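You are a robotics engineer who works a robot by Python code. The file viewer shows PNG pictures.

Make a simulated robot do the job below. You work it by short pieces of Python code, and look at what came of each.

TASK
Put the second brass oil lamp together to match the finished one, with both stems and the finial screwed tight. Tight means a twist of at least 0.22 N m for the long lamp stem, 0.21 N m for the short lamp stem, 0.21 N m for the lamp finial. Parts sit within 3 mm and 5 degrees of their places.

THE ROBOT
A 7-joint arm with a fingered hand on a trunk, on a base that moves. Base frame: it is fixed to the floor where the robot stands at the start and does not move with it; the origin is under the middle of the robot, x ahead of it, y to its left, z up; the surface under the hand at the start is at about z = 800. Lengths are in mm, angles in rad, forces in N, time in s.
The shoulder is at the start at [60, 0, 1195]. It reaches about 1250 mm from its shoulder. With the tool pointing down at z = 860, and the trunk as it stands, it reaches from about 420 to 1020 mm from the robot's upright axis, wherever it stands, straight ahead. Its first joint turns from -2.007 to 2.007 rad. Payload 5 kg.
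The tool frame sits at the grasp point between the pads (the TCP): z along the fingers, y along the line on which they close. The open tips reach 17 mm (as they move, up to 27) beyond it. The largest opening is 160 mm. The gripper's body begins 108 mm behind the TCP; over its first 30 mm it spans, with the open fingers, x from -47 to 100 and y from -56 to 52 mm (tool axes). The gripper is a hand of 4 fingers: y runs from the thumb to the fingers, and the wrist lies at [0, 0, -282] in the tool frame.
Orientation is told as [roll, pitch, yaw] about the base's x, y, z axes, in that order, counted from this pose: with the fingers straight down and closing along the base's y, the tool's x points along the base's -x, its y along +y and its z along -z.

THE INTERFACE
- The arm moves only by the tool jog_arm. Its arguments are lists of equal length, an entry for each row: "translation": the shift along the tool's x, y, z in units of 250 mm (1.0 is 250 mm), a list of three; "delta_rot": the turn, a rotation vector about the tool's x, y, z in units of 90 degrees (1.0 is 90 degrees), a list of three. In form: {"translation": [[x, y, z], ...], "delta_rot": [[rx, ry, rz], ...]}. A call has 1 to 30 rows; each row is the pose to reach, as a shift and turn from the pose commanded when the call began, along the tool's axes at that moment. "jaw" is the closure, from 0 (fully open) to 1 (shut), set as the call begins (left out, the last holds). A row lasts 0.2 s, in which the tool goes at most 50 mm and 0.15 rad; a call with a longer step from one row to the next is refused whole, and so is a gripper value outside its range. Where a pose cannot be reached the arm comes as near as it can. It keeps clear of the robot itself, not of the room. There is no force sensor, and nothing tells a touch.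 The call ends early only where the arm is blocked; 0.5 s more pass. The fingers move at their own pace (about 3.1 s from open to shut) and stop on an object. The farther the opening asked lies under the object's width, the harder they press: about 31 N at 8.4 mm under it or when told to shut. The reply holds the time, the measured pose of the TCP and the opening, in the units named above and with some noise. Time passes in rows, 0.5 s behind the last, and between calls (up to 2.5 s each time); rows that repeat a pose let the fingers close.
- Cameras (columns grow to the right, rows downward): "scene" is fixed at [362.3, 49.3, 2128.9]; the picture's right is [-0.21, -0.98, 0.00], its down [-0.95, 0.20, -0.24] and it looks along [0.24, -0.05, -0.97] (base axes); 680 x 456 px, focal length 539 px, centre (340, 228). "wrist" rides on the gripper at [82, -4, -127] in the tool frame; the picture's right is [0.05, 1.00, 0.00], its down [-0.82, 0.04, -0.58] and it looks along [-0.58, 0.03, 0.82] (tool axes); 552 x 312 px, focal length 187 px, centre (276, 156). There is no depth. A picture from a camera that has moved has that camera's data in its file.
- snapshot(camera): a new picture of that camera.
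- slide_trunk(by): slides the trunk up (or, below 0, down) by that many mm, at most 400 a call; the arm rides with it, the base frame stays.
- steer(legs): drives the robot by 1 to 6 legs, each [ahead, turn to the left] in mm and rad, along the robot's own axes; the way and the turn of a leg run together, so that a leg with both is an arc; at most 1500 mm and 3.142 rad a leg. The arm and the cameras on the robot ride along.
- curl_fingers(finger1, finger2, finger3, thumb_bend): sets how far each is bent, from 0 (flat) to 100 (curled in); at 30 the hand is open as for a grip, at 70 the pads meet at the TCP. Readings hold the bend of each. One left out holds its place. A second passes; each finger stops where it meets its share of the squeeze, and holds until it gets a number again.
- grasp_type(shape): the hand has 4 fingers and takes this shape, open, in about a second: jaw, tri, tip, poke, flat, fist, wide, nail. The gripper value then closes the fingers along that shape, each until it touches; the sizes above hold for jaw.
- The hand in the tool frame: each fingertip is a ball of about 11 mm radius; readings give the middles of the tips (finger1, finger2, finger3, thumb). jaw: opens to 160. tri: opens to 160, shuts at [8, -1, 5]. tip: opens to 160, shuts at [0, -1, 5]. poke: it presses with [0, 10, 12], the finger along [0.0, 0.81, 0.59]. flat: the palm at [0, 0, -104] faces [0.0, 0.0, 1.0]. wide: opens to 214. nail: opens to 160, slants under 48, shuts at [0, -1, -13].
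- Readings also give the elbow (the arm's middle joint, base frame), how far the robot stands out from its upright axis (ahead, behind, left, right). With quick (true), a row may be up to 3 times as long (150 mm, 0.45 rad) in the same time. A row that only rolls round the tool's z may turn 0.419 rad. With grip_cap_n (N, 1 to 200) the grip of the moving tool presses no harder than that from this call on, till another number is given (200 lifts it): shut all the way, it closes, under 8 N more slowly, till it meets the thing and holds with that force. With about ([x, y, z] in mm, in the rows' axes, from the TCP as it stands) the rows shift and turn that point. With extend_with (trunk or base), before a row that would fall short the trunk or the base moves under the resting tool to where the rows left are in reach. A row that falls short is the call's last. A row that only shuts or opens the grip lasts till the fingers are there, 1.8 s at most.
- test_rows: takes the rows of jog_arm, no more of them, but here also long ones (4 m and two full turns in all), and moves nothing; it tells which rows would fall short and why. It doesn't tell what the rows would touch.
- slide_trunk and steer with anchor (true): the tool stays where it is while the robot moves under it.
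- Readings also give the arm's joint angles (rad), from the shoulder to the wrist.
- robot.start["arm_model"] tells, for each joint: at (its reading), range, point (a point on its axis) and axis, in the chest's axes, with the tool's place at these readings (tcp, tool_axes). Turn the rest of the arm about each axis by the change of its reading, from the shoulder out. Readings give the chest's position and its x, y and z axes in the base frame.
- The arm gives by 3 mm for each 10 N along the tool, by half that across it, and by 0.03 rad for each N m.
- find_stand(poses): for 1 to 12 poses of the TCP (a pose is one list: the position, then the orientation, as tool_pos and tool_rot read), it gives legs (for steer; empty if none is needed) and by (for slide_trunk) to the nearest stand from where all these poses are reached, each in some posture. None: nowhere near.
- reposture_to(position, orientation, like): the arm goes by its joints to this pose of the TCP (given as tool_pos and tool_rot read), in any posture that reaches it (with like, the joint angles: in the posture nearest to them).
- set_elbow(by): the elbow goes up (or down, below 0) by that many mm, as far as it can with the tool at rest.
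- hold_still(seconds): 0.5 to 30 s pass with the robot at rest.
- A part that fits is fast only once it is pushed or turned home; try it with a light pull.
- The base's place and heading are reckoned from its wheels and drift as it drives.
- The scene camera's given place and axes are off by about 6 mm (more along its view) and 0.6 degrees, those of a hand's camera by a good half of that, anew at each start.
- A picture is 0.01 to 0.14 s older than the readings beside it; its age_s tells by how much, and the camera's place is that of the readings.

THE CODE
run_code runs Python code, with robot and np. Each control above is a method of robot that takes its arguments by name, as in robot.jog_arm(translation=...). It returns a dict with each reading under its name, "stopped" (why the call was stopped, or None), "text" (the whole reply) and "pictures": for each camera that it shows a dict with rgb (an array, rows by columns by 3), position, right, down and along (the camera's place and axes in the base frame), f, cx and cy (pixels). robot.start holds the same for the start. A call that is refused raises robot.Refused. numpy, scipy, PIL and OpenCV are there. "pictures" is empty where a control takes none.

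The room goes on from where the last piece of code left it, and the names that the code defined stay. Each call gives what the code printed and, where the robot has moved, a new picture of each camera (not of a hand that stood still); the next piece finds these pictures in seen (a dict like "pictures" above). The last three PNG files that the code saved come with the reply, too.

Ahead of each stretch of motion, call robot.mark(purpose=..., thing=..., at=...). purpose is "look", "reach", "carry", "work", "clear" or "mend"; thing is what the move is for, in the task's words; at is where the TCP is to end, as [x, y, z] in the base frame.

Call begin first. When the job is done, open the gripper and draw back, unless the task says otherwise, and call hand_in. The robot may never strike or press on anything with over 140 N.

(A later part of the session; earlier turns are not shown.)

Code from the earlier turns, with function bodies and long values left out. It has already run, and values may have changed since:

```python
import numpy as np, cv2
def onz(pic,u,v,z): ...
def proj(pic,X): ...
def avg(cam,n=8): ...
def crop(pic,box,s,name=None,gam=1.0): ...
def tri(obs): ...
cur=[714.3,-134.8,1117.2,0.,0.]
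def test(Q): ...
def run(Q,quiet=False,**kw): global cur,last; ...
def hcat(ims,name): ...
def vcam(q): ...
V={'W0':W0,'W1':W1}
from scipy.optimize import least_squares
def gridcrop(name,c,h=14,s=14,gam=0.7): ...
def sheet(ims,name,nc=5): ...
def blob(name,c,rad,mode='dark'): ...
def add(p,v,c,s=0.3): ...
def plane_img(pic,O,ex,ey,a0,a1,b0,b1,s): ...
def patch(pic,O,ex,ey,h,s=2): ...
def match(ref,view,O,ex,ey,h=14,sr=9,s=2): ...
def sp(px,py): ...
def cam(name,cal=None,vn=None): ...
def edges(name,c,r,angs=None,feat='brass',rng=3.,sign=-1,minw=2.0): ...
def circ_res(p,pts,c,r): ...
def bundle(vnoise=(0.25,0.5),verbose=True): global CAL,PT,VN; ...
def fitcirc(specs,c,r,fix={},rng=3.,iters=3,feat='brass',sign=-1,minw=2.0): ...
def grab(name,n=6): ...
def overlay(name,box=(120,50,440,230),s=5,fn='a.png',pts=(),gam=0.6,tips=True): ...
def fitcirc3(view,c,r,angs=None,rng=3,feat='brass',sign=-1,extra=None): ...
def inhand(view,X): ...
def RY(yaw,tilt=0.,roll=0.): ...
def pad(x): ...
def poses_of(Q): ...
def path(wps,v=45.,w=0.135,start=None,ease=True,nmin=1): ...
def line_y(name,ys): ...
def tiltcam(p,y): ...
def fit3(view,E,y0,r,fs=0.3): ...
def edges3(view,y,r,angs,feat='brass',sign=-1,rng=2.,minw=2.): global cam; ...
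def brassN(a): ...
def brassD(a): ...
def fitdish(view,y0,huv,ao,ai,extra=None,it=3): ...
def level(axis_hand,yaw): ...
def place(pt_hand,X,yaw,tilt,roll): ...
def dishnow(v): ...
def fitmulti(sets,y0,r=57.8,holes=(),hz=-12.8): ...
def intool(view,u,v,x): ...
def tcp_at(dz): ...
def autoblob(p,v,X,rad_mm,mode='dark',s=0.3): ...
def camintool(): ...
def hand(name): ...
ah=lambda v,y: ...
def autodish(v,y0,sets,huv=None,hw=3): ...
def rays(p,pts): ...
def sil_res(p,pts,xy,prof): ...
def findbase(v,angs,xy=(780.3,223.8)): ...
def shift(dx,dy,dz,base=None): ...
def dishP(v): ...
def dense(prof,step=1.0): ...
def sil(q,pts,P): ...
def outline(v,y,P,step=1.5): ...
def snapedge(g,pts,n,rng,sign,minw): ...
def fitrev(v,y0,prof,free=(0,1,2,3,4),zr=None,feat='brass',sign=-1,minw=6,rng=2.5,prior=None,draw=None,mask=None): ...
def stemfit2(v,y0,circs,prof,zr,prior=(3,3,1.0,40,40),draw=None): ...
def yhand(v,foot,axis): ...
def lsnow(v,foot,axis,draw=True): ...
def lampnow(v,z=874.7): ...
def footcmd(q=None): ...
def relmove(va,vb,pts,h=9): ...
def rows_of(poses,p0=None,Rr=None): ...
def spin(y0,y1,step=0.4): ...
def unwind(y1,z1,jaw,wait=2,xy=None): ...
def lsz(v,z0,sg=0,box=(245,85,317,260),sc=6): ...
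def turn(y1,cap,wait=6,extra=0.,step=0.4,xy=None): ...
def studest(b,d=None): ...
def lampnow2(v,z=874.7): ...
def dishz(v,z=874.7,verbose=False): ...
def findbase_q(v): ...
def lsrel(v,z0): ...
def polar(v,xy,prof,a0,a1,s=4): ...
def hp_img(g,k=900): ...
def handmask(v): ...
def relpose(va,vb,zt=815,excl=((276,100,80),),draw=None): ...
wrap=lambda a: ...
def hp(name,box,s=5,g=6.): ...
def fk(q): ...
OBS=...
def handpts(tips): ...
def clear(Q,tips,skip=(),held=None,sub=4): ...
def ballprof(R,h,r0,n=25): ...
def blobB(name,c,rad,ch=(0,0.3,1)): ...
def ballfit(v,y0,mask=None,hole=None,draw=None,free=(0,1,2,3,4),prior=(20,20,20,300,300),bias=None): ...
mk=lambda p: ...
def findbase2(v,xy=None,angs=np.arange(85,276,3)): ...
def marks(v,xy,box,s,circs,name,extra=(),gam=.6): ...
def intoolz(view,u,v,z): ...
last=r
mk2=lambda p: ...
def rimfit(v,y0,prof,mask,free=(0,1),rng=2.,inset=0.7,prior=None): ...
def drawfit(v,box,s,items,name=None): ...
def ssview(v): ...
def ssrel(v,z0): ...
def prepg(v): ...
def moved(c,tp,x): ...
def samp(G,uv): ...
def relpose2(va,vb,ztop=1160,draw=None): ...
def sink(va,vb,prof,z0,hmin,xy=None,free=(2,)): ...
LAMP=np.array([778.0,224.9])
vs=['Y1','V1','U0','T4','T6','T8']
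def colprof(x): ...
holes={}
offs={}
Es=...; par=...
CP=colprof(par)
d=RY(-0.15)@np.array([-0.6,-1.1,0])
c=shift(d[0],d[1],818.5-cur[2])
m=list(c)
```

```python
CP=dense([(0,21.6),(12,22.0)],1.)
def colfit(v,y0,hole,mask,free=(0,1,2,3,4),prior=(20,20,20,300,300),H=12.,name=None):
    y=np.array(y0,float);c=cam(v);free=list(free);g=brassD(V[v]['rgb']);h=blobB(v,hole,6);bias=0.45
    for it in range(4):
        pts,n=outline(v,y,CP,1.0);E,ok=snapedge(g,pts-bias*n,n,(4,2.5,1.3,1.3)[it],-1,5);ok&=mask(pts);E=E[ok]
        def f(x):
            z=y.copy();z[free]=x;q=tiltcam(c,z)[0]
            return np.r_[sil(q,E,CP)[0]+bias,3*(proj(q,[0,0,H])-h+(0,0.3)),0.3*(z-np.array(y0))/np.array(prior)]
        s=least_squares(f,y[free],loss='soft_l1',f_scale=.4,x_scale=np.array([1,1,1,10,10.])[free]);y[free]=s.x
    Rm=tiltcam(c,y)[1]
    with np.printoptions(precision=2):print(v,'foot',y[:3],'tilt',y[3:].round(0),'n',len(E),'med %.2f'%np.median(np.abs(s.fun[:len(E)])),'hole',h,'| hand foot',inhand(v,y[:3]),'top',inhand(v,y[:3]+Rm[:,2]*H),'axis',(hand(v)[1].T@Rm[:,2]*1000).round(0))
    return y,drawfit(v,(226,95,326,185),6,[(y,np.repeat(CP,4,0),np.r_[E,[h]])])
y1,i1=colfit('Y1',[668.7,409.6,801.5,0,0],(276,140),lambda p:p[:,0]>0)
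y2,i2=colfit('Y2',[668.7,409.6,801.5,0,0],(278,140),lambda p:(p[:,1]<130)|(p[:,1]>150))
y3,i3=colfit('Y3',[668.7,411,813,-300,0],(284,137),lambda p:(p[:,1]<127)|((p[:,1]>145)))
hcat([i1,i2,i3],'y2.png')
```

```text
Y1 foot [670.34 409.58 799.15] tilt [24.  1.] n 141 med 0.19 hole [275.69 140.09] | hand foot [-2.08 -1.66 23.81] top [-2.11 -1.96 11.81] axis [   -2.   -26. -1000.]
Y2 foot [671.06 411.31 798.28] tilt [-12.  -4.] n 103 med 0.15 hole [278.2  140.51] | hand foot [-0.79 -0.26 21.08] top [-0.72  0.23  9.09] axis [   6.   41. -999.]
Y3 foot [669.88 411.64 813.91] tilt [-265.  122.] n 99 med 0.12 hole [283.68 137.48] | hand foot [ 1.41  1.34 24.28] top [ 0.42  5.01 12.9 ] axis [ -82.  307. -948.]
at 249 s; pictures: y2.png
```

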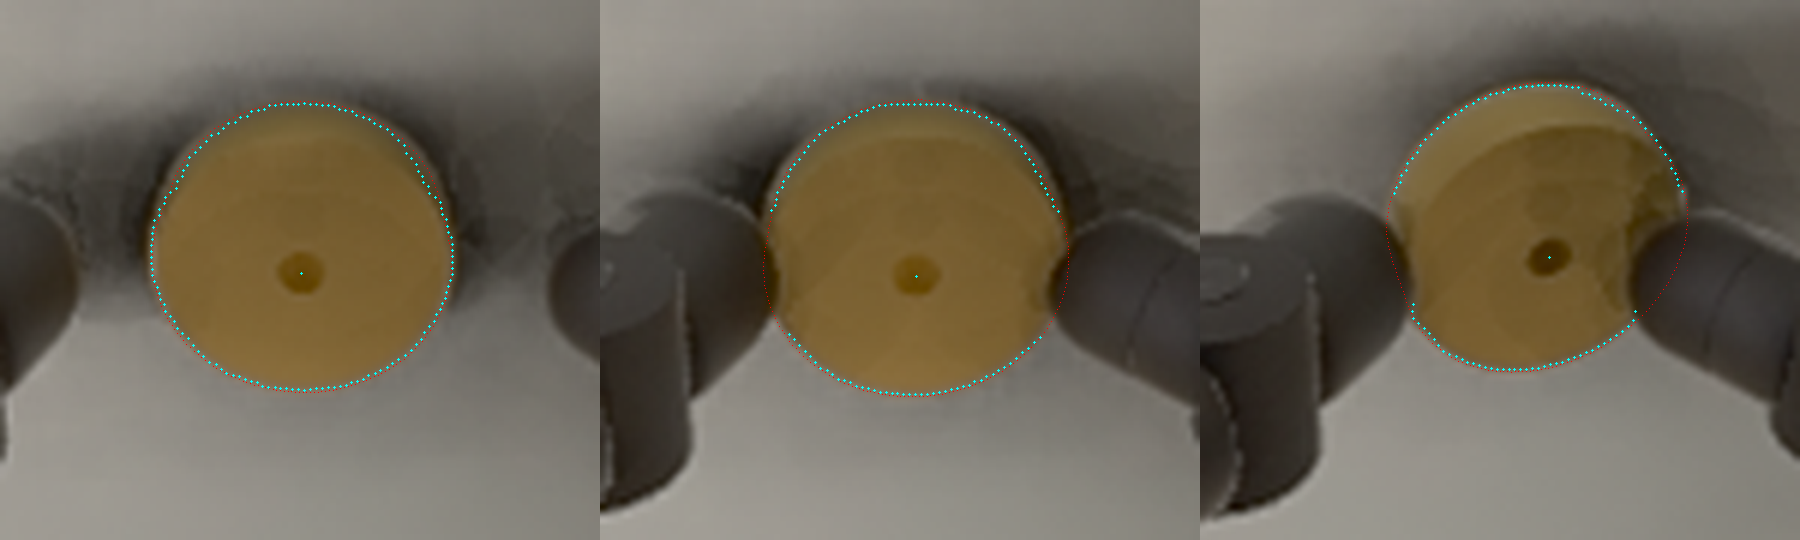

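View /workdir/runs/start0/y2.png

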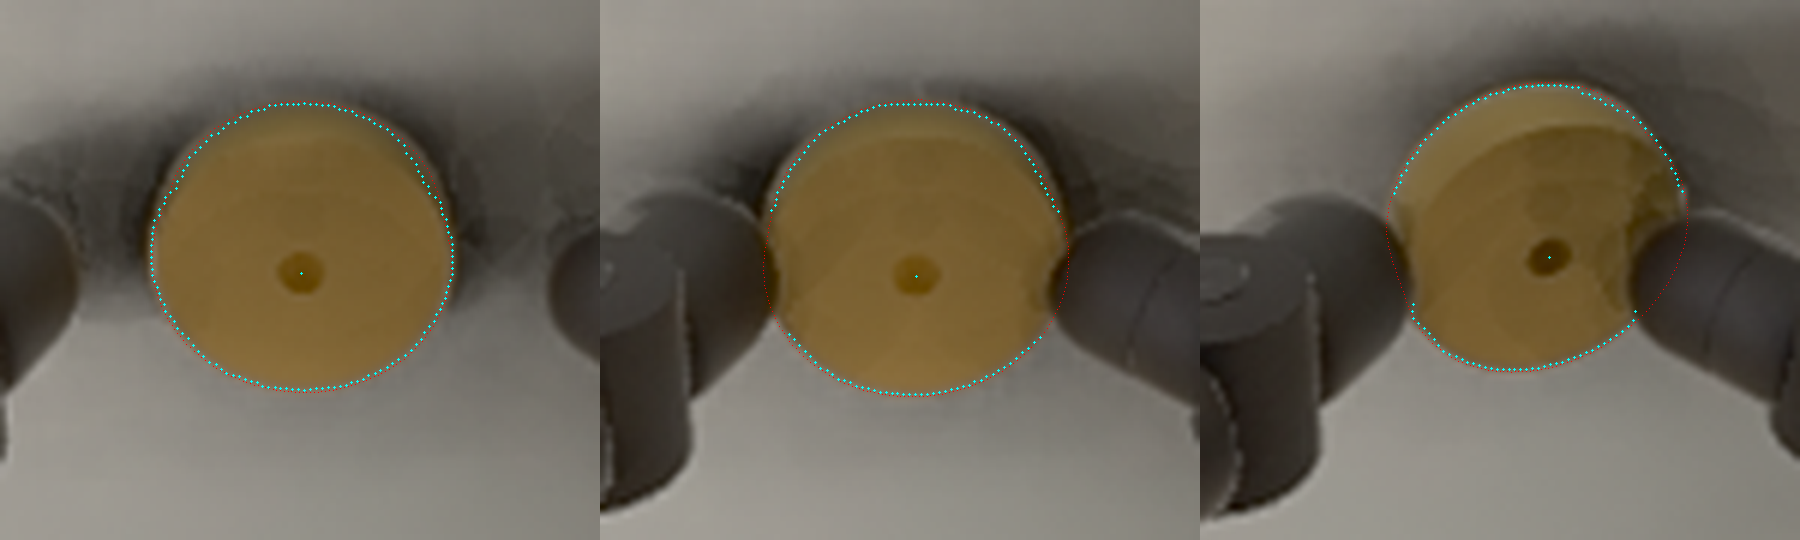

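```python
robot.mark(purpose="mend",thing="lamp collar (disc under the bowl)",at=[670,411,816])
r=run([shift(0,0,z) for z in(-6,-11,-13.5)],quiet=True)
c=list(cur);c[5]=0.
r=run([c]*3,jaw=0.62)
grab('Y5',6)
y5,i5=colfit('Y5',[670.5,411,799,0,0],blobB('Y5',(278,137),9),lambda p:p[:,0]>0)
i5.save('y2.png')
```

```text
t 251.3 pos [669.4, 409.5, 825.0] rot [0.002, 0.002, -0.15] w 47.6 stopped None
 cmd [669.729, 411.123, 825.0, -0.15, 0.0, 0.0] q [-0.461, 0.951, 0.192, 1.573, -0.258, 0.644, -0.641] elbow [441.7, 197.8, 1449.7] chest [-0.4, 0.6, 1194.5]
 bend [13.0, 58.0, 19.0, 58.0] tips [[30.1, 110.6, -3.7], [-0.2, 35.0, 5.7], [-30.1, 104.7, -1.1], [0.0, -35.9, 3.4]]
Y5 TCP [670.3 409.8 824.9] rpy [-0.0005  0.0003 -0.1482] err [ 0.6 -1.3 -0.1]
Y5 foot [668.04 411.15 799.22] tilt [-0. 52.] n 142 med 0.19 hole [279.45 134.99] | hand foot [ 2.41  1.02 25.64] top [ 1.79  1.11 13.66] axis [ -51.    8. -999.]
at 251 s; pictures: scene, wrist, y2.png
```

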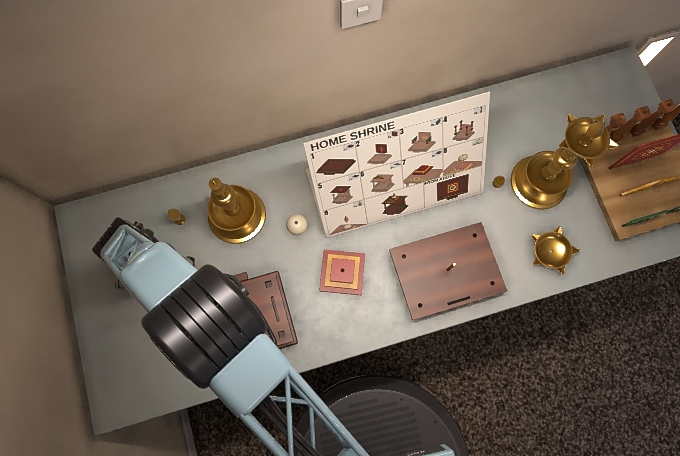

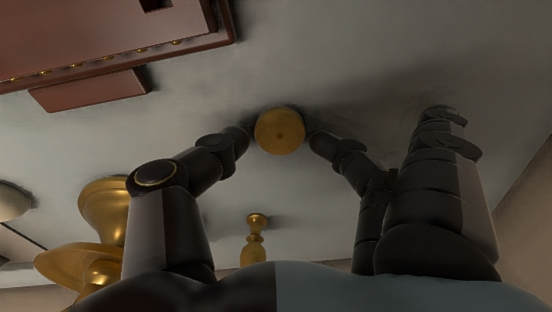

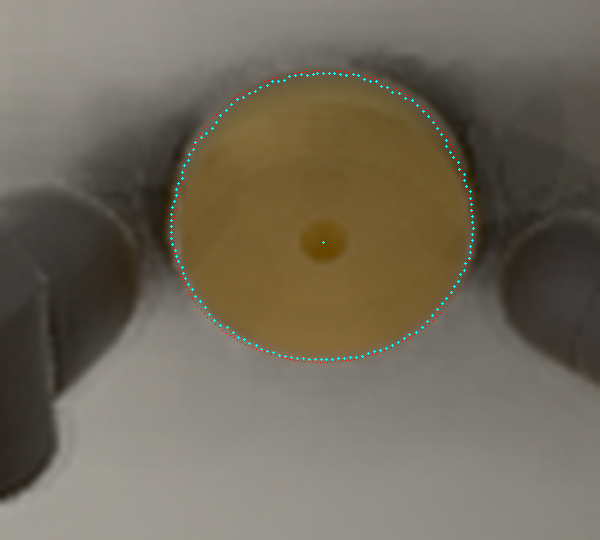

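```python
robot.mark(purpose="reach",thing="lamp collar (disc under the bowl)",at=[668,413,816])
d=RY(-0.15)@np.array([2.2,1.6,0]);c=shift(d[0],d[1],0)
r=run([shift(0,0,z-c[2],c) for z in(824,819.5,816.5,815)],jaw=0.65)
grab('Y6',6)
y6,i6=colfit('Y6',y5*[1,1,1,0,0],blobB('Y6',(277,142),9),lambda p:p[:,0]>0)
crop(V['Y6'],(206,90,346,190),8,'y2.png',.6)
```

```text
t 252.4 pos [666.3, 413.3, 818.8] rot [0.002, 0.0, -0.15] w 56.8 stopped None
 cmd [667.793, 413.033, 815.0, -0.15, 0.0, 0.0] q [-0.468, 0.962, 0.188, 1.571, -0.26, 0.634, -0.634] elbow [442.8, 203.8, 1445.2] chest [-0.9, 0.4, 1194.8]
 bend [3.0, 56.0, 1.0, 56.0] tips [[29.9, 120.7, -11.6], [-0.7, 39.3, 5.7], [-29.6, 125.0, -14.9], [0.1, -39.5, 4.6]]
Y6 TCP [669.1 411.4 818.5] rpy [ 0.0029  0.0011 -0.1497] err [ 1.3 -1.6  3.5]
Y6 foot [669.49 410.79 799.89] tilt [ 9. 39.] n 144 med 0.16 hole [277.32 141.77] | hand foot [-0.48 -0.61 18.62] top [-0.94 -0.61  6.63] axis [ -38.   -0. -999.]
at 252 s; pictures: scene, wrist, y2.png
```

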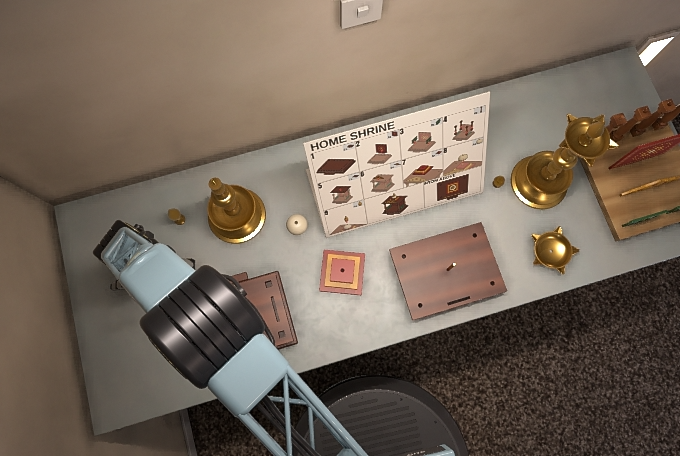

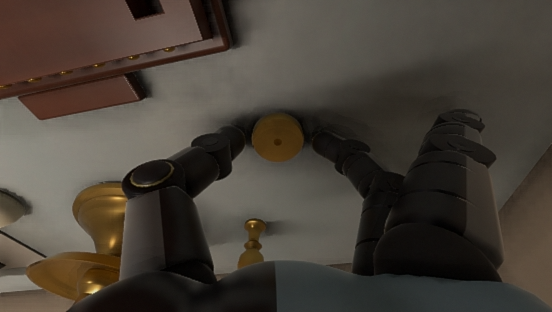

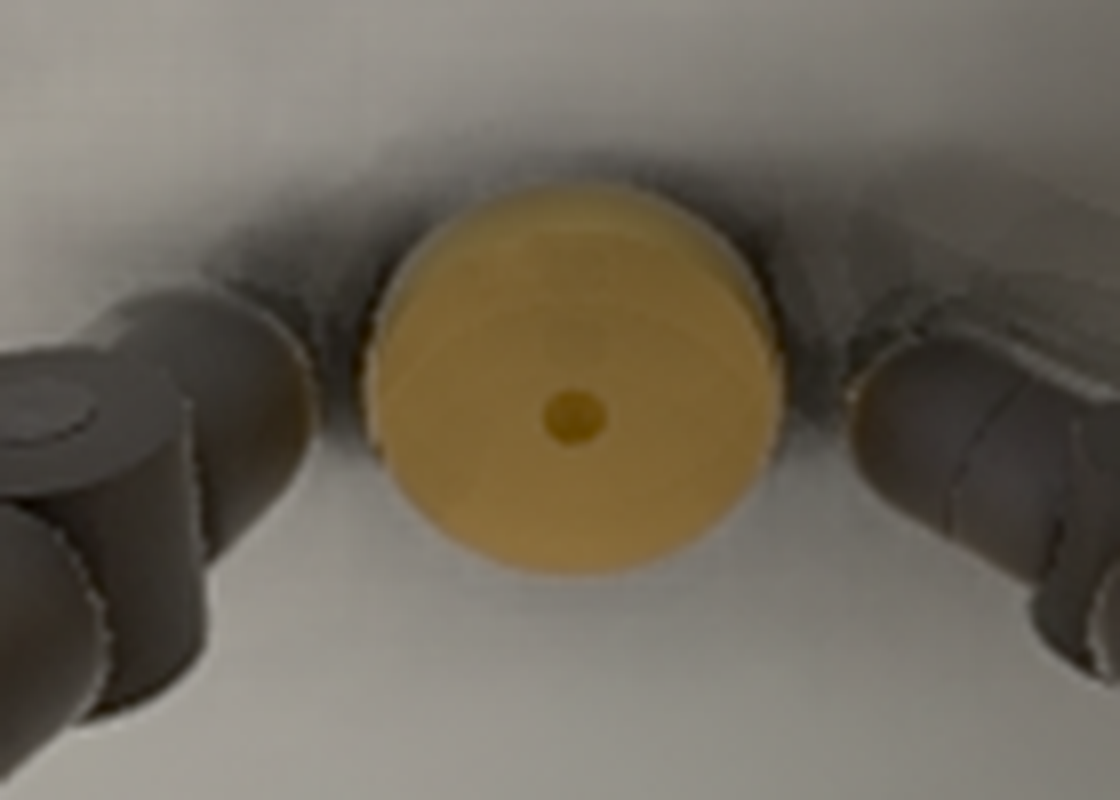

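```python
r=run([shift(0,0,0.8)]*6,jaw=1.0,grip_cap_n=12)
grab('Y7',6)
mkc=lambda p:(p[:,1]<131)|(p[:,1]>152)
y7,i7=colfit('Y7',y6*[1,1,1,0,0],blobB('Y7',(277,142),8),mkc)
hcat([crop(V[v],(226,100,326,185),8,None,.6) for v in('Y2','Y7')],'y2.png')
```

```text
t 254.1 pos [666.6, 412.9, 819.1] rot [-0.007, 0.001, -0.15] w 39.9 stopped None
 cmd [667.793, 413.033, 815.8, -0.15, 0.0, 0.0] q [-0.471, 0.962, 0.185, 1.567, -0.262, 0.641, -0.63] elbow [439.4, 205.6, 1447.9] chest [-0.8, 0.2, 1194.6]
 bend [4.0, 60.0, 2.0, 60.0] tips [[30.2, 120.8, -11.0], [0.2, 30.1, 5.4], [-30.1, 124.5, -13.8], [-0.6, -33.3, 5.0]]
Y7 TCP [668.3 411.4 817.5] rpy [-0.0056  0.0004 -0.1498] err [ 0.6 -1.6  1.7]
Y7 foot [669.54 410.97 796.52] tilt [ 12. -13.] n 100 med 0.13 hole [277.58 140.96] | hand foot [-1.25 -0.15 21.03] top [-1.11 -0.38  9.03] axis [   12.   -19. -1000.]
at 254 s; pictures: scene, wrist, y2.png
```

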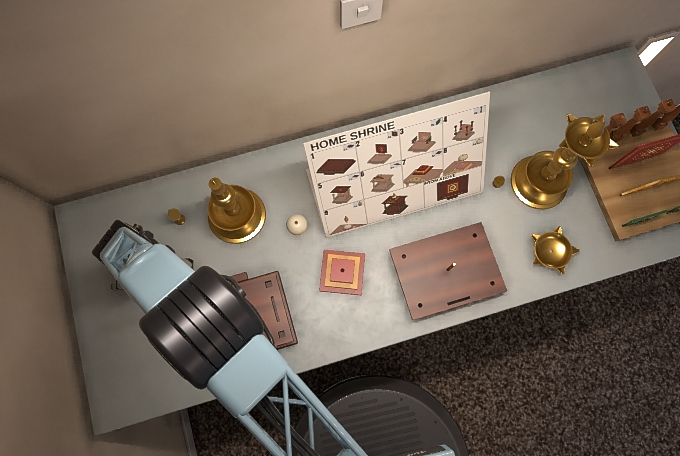

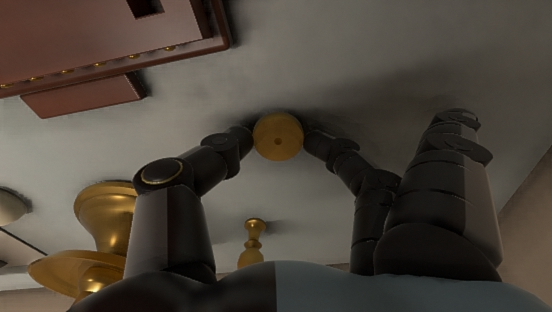

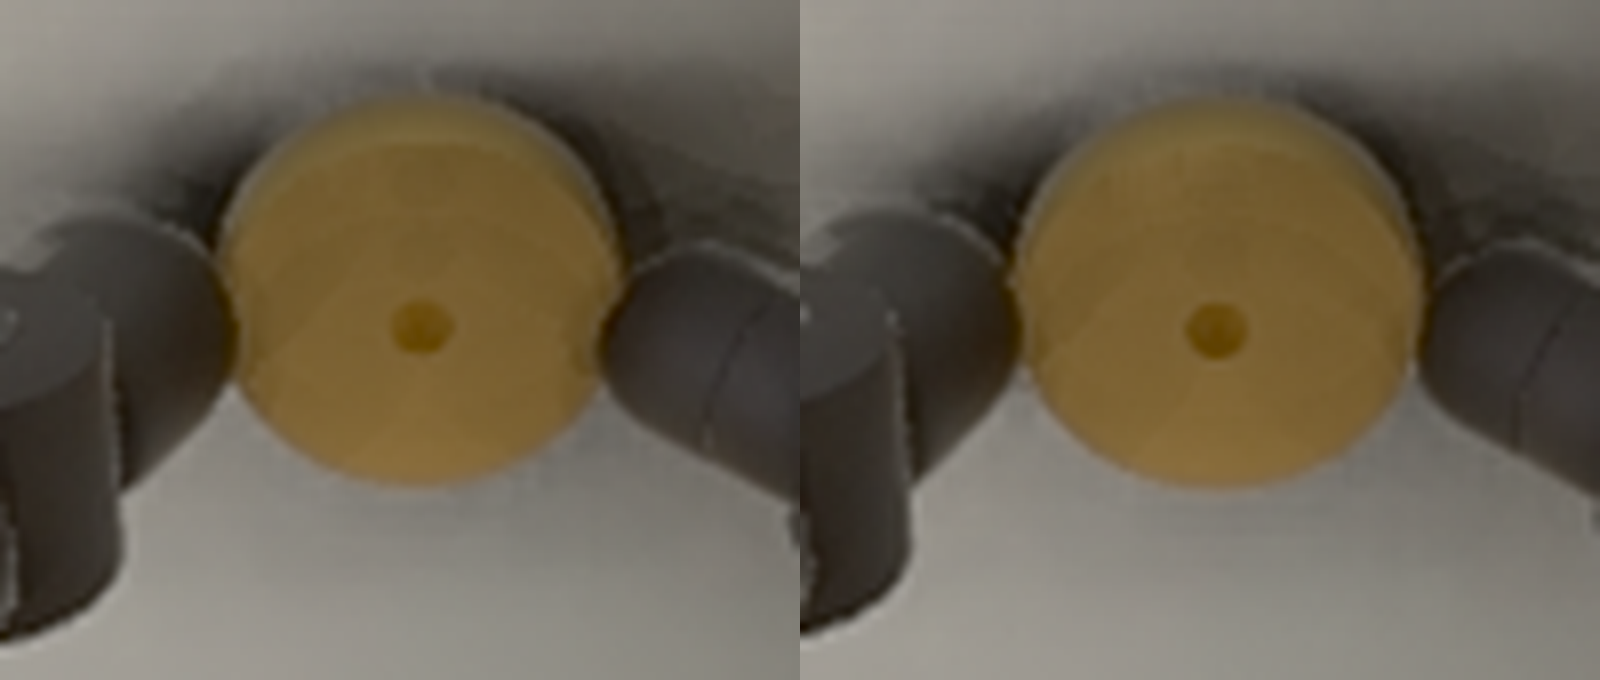

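```python
robot.mark(purpose="carry",thing="lamp collar (disc under the bowl)",at=[778,225,1069])
r=run([shift(0,0,z) for z in (1.5,2.5,3,3.5,6,10,14,14)])
grab('Y8',6)
y8,i8=colfit('Y8',yhand('Y8',(-.5,-.5,19),(0,0,-1)),blobB('Y8',(277,141),8),mkc)
hcat([crop(V[v],(226,100,326,185),8,None,.6) for v in('Y7','Y8')],'y2.png')
```

```text
t 255.9 pos [666.5, 411.6, 827.7] rot [0.0, 0.004, -0.149] w 38.7 stopped None
 cmd [667.793, 413.033, 829.8, -0.15, 0.0, 0.0] q [-0.466, 0.944, 0.192, 1.578, -0.258, 0.646, -0.634] elbow [438.3, 201.3, 1454.5] chest [-0.6, 0.5, 1194.6]
 bend [26.0, 61.0, 26.0, 61.0] tips [[30.1, 94.7, 3.2], [-0.3, 29.1, 6.0], [-30.5, 96.0, 3.5], [-0.1, -31.3, 3.9]]
Y8 TCP [667.4 411.8 828.4] rpy [-0.0004  0.0008 -0.149 ] err [-0.4 -1.2 -1.4]
Y8 foot [668.36 411.67 808.15] tilt [ 19. -14.] n 102 med 0.18 hole [277.7  141.13] | hand foot [-0.98 -0.03 20.28] top [-0.83 -0.28  8.29] axis [   12.   -21. -1000.]
at 256 s; pictures: scene, wrist, y2.png
```

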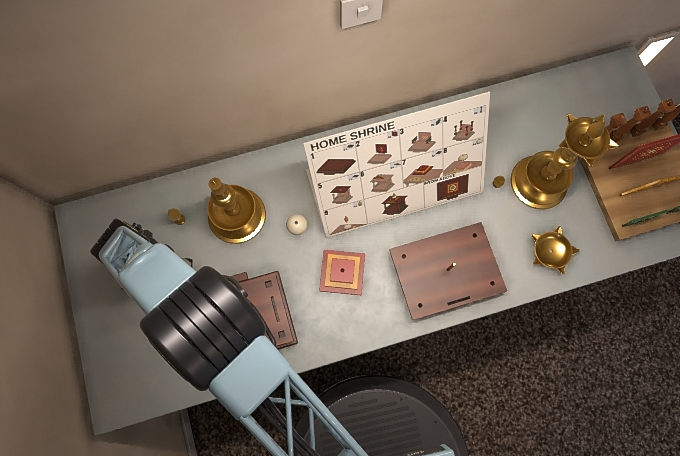

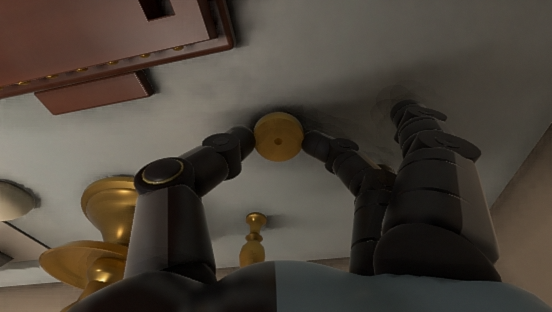

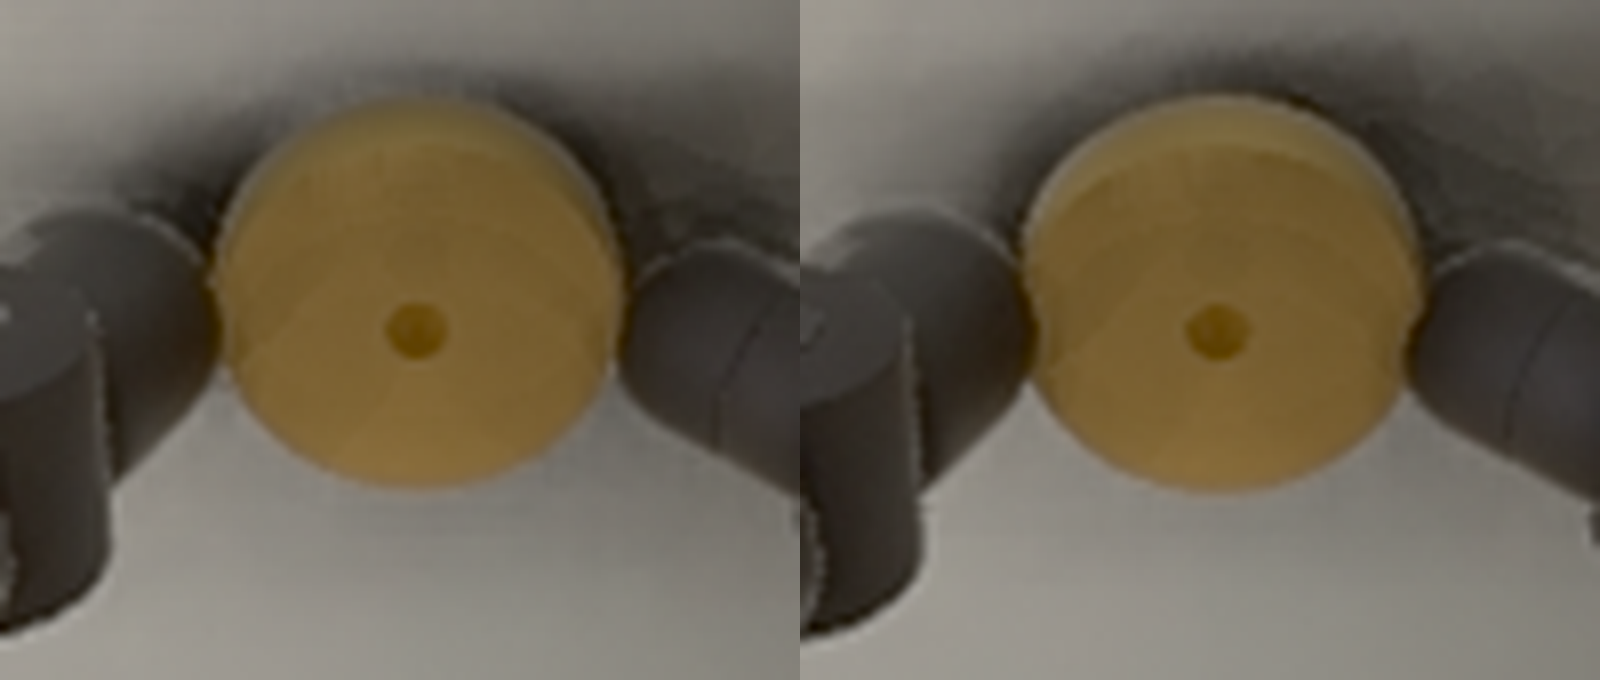

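```python
r=run([shift(0,0,z) for z in (2,6,11,16,19,20)])
grab('Y9',6)
y9,i9=colfit('Y9',yhand('Y9',(-.5,-.5,19),(0,0,-1)),blobB('Y9',(277,141),8),mkc)
hcat([crop(V[v],(226,100,326,185),8,None,.6) for v in('Y8','Y9')],'y2.png')
```

```text
t 257.5 pos [665.2, 414.1, 849.1] rot [-0.002, 0.004, -0.149] w 38.7 stopped None
 cmd [667.793, 413.033, 849.8, -0.15, 0.0, 0.0] q [-0.461, 0.915, 0.199, 1.583, -0.253, 0.67, -0.637] elbow [430.7, 195.6, 1467.1] chest [-0.4, 0.7, 1194.6]
 bend [26.0, 61.0, 27.0, 61.0] tips [[30.1, 94.7, 3.2], [-0.3, 29.1, 6.0], [-30.0, 93.6, 4.6], [-0.1, -31.3, 3.9]]
Y9 TCP [667.9 411.4 849.8] rpy [-0.0023  0.0015 -0.15  ] err [ 0.1 -1.6 -0. ]
Y9 foot [668.46 411.32 829.75] tilt [18.  4.] n 102 med 0.21 hole [277.79 141.11] | hand foot [-0.63  0.02 20.02] top [-0.69 -0.22  8.02] axis [   -5.   -20. -1000.]
at 257 s; pictures: scene, wrist, y2.png
```

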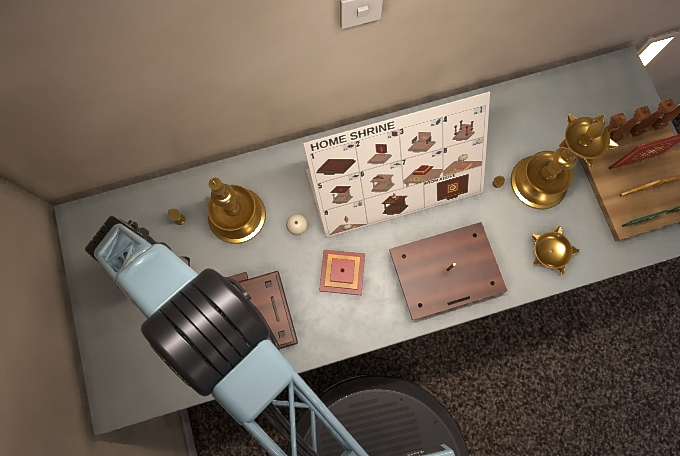

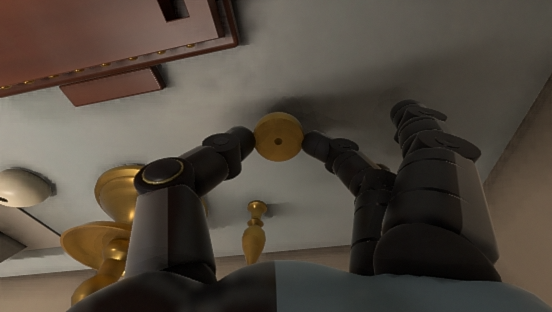

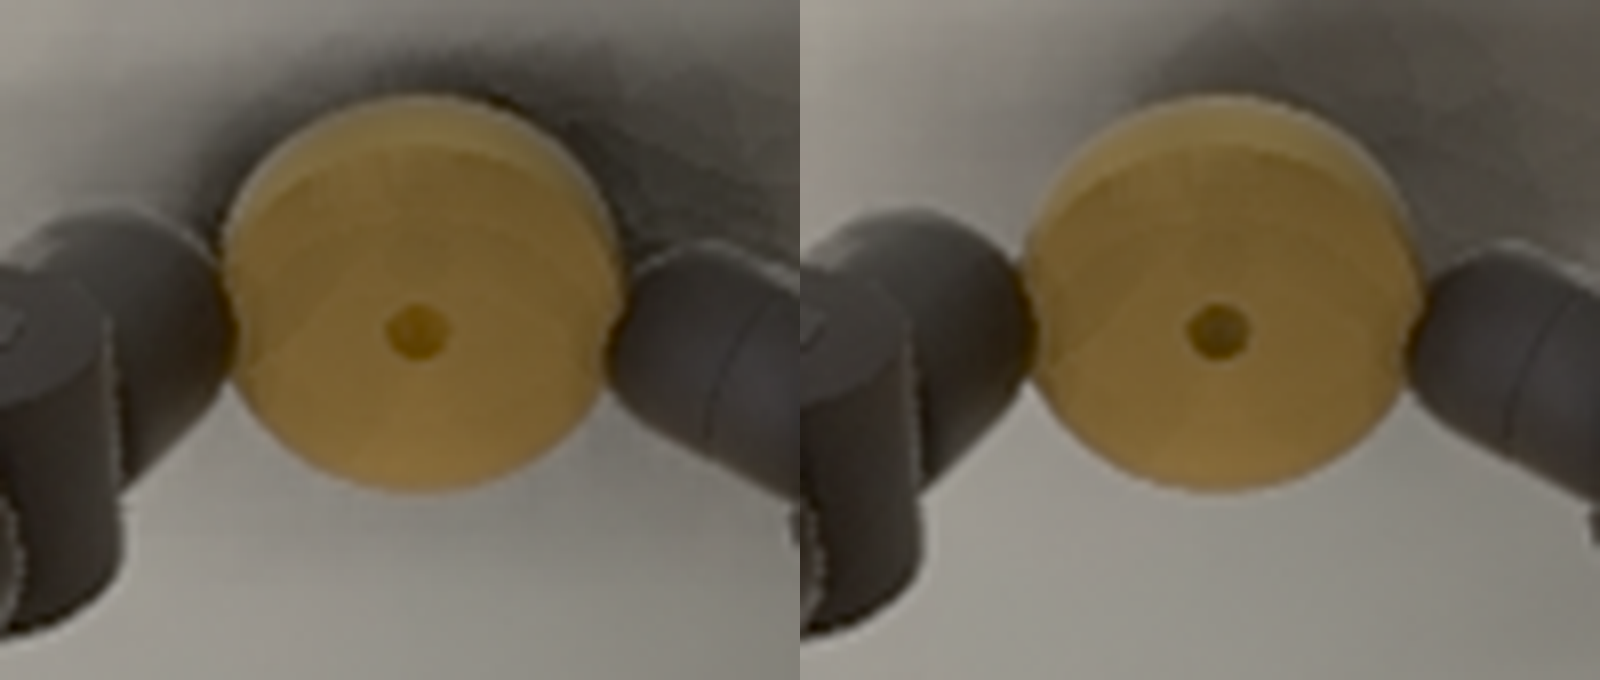

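```python
for zt in(4.5,5.5,6.5,7.5,8.5):
    a_=intoolz('Y9',277.8,117.4,zt);b_=intoolz('Y9',277.8,161.0,zt);h_=intoolz('Y9',277.8,141.05,zt);n_=intoolz('Y9',277.8,111.4,17.3)
    print(zt,'near %.2f far %.2f centre %.2f R %.2f hole %.2f %.2f | bottom near %.2f'%(a_[0],b_[0],(a_[0]+b_[0])/2,(a_[0]-b_[0])/2,h_[0],h_[1],n_[0]))
tgt=place(np.array([0.4,-0.3,17.3]),[LAMP[0]+.4,LAMP[1]+1.0,1078+58],-0.9,0,0)
Q=path([[676,400,960,-0.3],[730,310,1130,-0.65],tgt],v=38)
print(len(Q),test(Q));clear(Q,last['fingertips'],skip=('collar',),held=[[0,0,11,23]])
```

```text
4.5 near 22.38 far -19.80 centre 1.29 R 21.09 hole 1.13 -0.34 | bottom near 22.13
5.5 near 21.94 far -20.55 centre 0.70 R 21.24 hole 0.54 -0.30 | bottom near 22.13
6.5 near 21.51 far -21.29 centre 0.11 R 21.40 hole -0.05 -0.26 | bottom near 22.13
7.5 near 21.07 far -22.04 centre -0.48 R 21.56 hole -0.65 -0.23 | bottom near 22.13
8.5 near 20.63 far -22.79 centre -1.08 R 21.71 hole -1.24 -0.19 | bottom near 22.13
13 every row is in reach
fingertips at the last pose, as now bent (base frame): [[834.0, 308.0, 1149.0], [801.0, 244.0, 1147.0], [870.0, 260.0, 1149.0], [754.0, 206.0, 1149.0]]
  table 19 at [667.9, 412.9, 854.7, -0.2]
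  lampstud 41 at [775.3, 231.9, 1152.9, -0.9]
  backwall 52 at [778.9, 225.8, 1153.3, -0.9]
  lampshort 65 at [764.8, 250.2, 1150.4, -0.8]
  lampbase 90 at [667.9, 412.9, 854.7, -0.2]
  finial 95 at [671.9, 406.5, 922.0, -0.2]
at 257 s; pictures: scene, wrist
```

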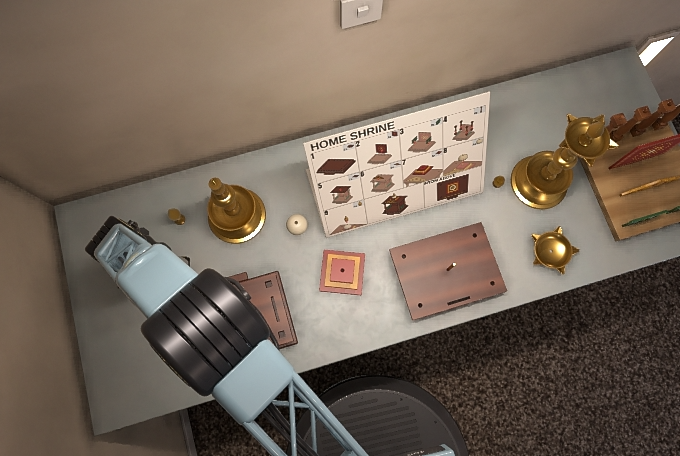

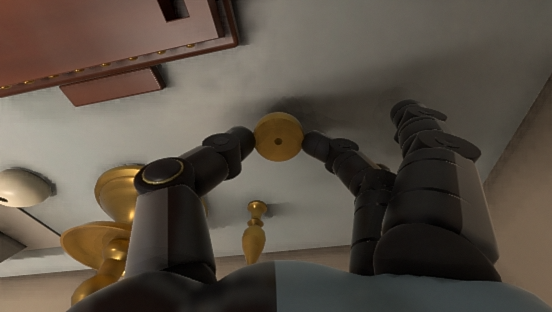

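```python
del OBS['collar']
r=run(Q)
grab('Y10',8)
b=findbase2('Y10');print(blobB('Y10',(277.8,141),6))
marks('Y10',b,(236,24,320,170),7,[(874.5,57.8),(971.7,27),(1052,13.4),(1078,2.3)],'y10.png')
print(inhand('Y10',np.r_[b,1078]))
```

```text
t 260.5 pos [777.9, 225.8, 1154.1] rot [-0.003, 0.002, -0.903] w 38.5 stopped None
 cmd [778.884, 225.773, 1153.3, -0.9, 0.0, 0.0] q [-0.255, 0.595, 0.075, 1.401, -0.045, 1.15, -0.333] elbow [364.8, 81.9, 1585.0] chest [-0.6, 0.3, 1194.6]
 bend [26.0, 61.0, 27.0, 61.0] tips [[30.1, 94.7, 3.2], [-0.3, 29.1, 6.0], [-30.0, 93.6, 4.6], [-0.1, -31.3, 3.9]]
Y10 TCP [ 779.4  224.  1153.4] rpy [-0.0033  0.0015 -0.9009] err [ 0.5 -1.8  0.1]
base in Y10 [778.46, 225.49] 64 med 0.20 free z [778.43, 225.49, -0.54]
[277.7 141. ]
[ 1.6  0.4 75.4]
at 260 s; pictures: scene, wrist, y10.png
```

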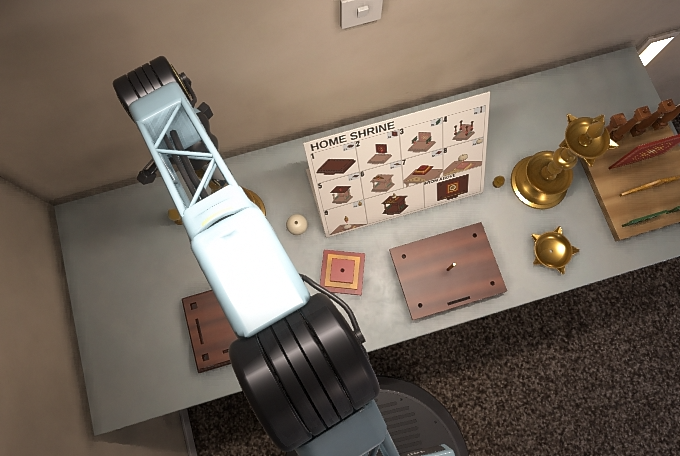

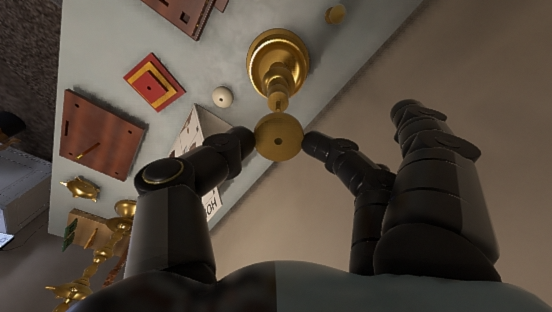

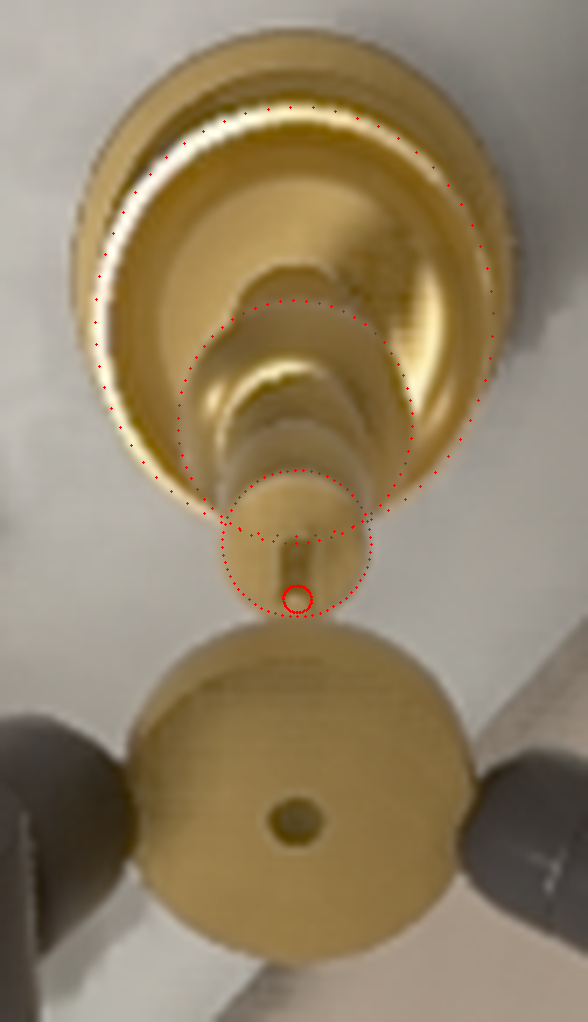

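```python
r=run(path([shift(0,0.3,1099.8-cur[2])],v=25))
def topview(v,name,circs=((874.5,57.8),(971.7,27),(1023.3,14.7),(1052,13.4)),box=(236,24,320,170)):
    grab(v,8);b=findbase2(v);marks(v,b,box,9,circs,name);print('tip in hand (base-based)',inhand(v,np.r_[b,1078]));return b
b=topview('Y11','y10.png',box=(236,60,320,170));print(blobB('Y11',(277.8,141),6))
```

```text
t 261.5 pos [777.0, 226.8, 1097.8] rot [-0.002, 0.001, -0.9] w 38.5 stopped None
 cmd [778.884, 226.073, 1099.8, -0.9, 0.0, 0.0] q [-0.274, 0.637, 0.051, 1.452, -0.037, 1.056, -0.339] elbow [379.2, 93.9, 1569.4] chest [-0.5, 0.6, 1194.3]
 bend [26.0, 61.0, 27.0, 61.0] tips [[30.1, 94.7, 3.2], [-0.3, 29.1, 6.0], [-29.6, 95.1, 4.3], [-0.1, -31.3, 3.9]]
Y11 TCP [ 779.6  226.3 1099.1] rpy [-0.0035 -0.0004 -0.8994] err [ 0.7  0.2 -0.7]
base in Y11 [778.23, 225.55] 64 med 0.19 free z [778.23, 225.55, -0.17]
tip in hand (base-based) [ 0.3 -1.5 21.1]
[277.8 141. ]
at 261 s; pictures: scene, wrist, y10.png
```

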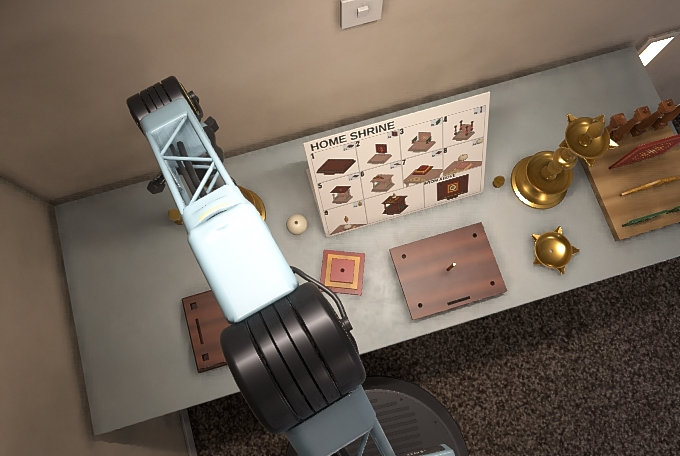

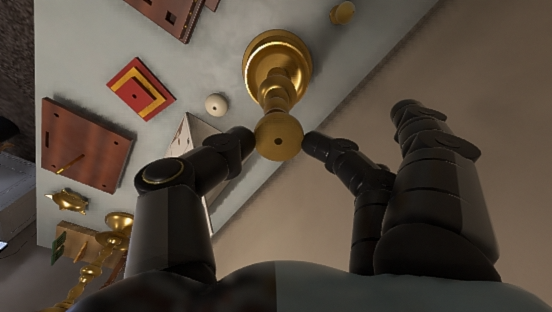

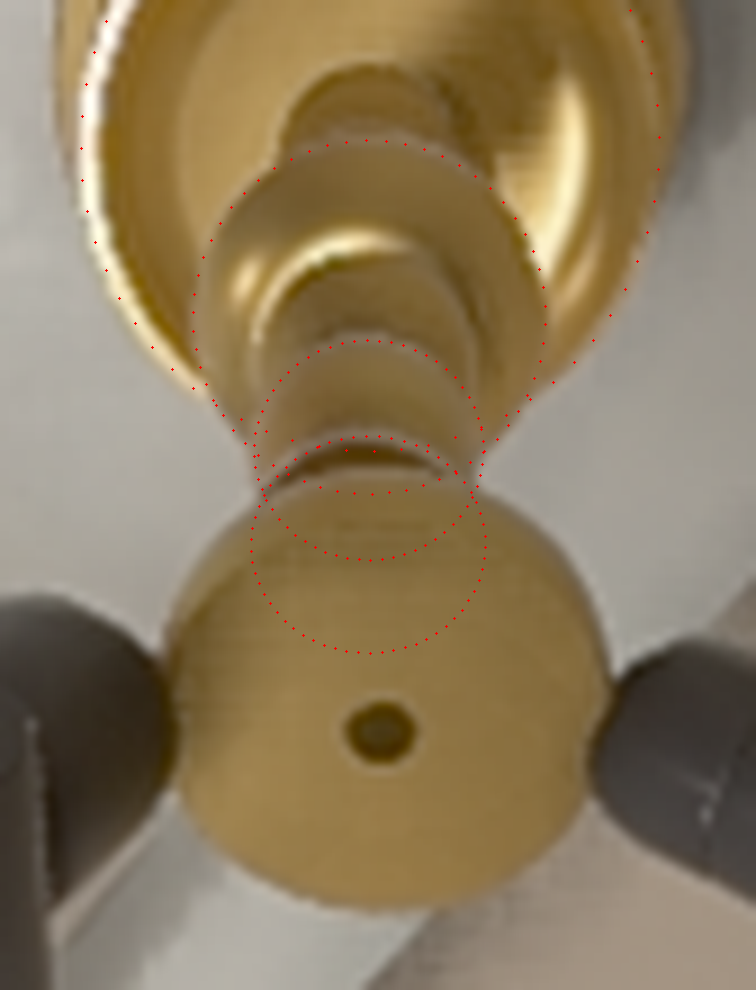

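```python
r=run([shift(-0.7,-1.4,-1.5)])
b=topview('Y12','y10.png',box=(236,60,320,170));print(blobB('Y12',(277.8,141),6))
relpose2('Y11','Y12');
```

```text
t 262.0 pos [776.3, 225.7, 1098.2] rot [-0.002, 0.001, -0.9] w 38.5 stopped None
 cmd [778.184, 224.673, 1098.3, -0.9, 0.0, 0.0] q [-0.271, 0.635, 0.051, 1.456, -0.035, 1.054, -0.34] elbow [379.6, 90.2, 1571.6] chest [-0.4, 0.4, 1194.3]
 bend [26.0, 61.0, 27.0, 61.0] tips [[30.1, 94.7, 3.2], [-0.3, 29.1, 6.0], [-29.6, 95.1, 4.3], [-0.1, -31.3, 3.9]]
Y12 TCP [ 778.5  224.3 1097.6] rpy [-0.0032  0.0012 -0.8997] err [ 0.3 -0.4 -0.7]
base in Y12 [777.72, 224.91] 64 med 0.17 free z [777.66, 224.91, -1.48]
tip in hand (base-based) [ 1.  -0.1 19.6]
[277.8 141. ]
Y11 -> Y12 mm [-0.93 -1.21 -0.22] mrad [ 0.98 -0.51  0.7 ] (readings [-1.11 -2.04 -1.53  1.39  0.73 -0.33] ) n 10203 rms 0.008
at 262 s; pictures: scene, wrist, y10.png
```

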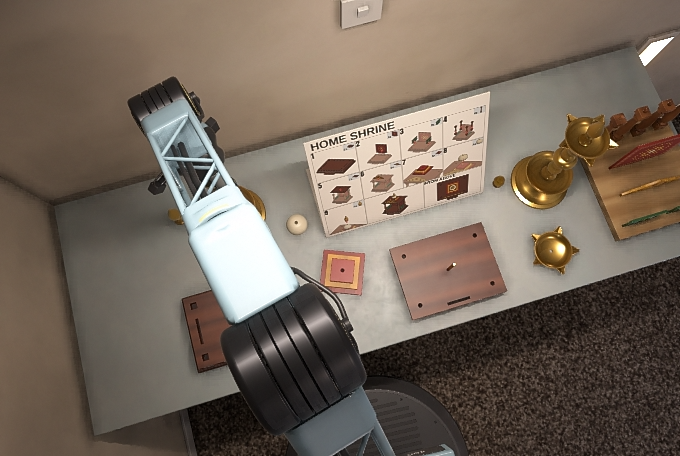

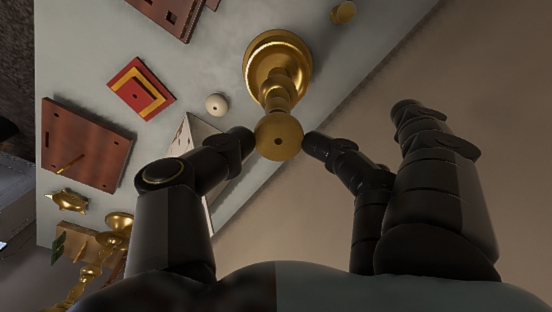

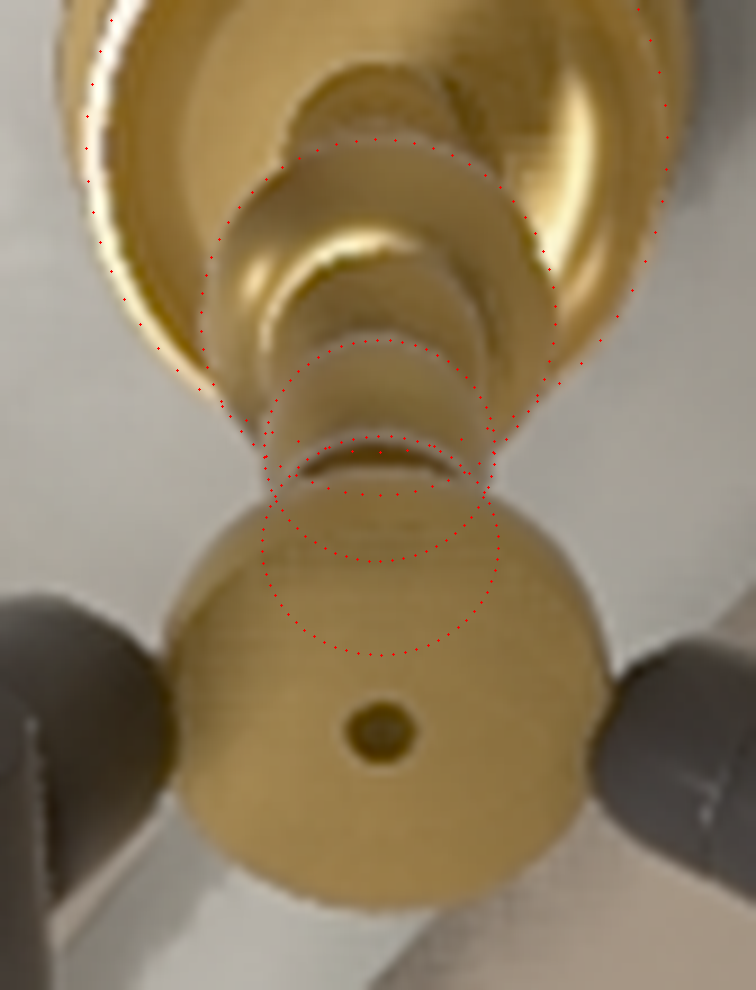

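```python
r=run([shift(0,0,z) for z in(-2,-4,-6)])
b=topview('Y13','y10.png',box=(236,60,320,170));print(blobB('Y13',(277.8,141),6))
relpose2('Y12','Y13');
```

```text
t 263.0 pos [777.1, 224.5, 1091.5] rot [-0.002, 0.001, -0.9] w 38.5 stopped None
 cmd [778.184, 224.673, 1092.3, -0.9, 0.0, 0.0] q [-0.271, 0.641, 0.051, 1.463, -0.037, 1.042, -0.342] elbow [379.9, 90.8, 1569.6] chest [-0.4, 0.4, 1194.3]
 bend [26.0, 61.0, 27.0, 61.0] tips [[30.1, 94.7, 3.2], [-0.3, 29.1, 6.0], [-29.6, 95.1, 4.3], [-0.1, -31.3, 3.9]]
Y13 TCP [ 777.8  224.2 1091.4] rpy [-0.0025  0.0011 -0.8994] err [-0.4 -0.4 -0.9]
base in Y13 [777.02, 226.13] 64 med 0.26 free z [776.97, 226.15, -1.19]
tip in hand (base-based) [ 1.9  0.6 13.4]
[277.8 141. ]
Y12 -> Y13 mm [-0.47 -0.87 -6.35] mrad [-0.47 -2.08  0.14] (readings [-0.71 -0.03 -6.2   0.38 -0.52  0.34] ) n 10271 rms 0.011
at 263 s; pictures: scene, wrist, y10.png
```

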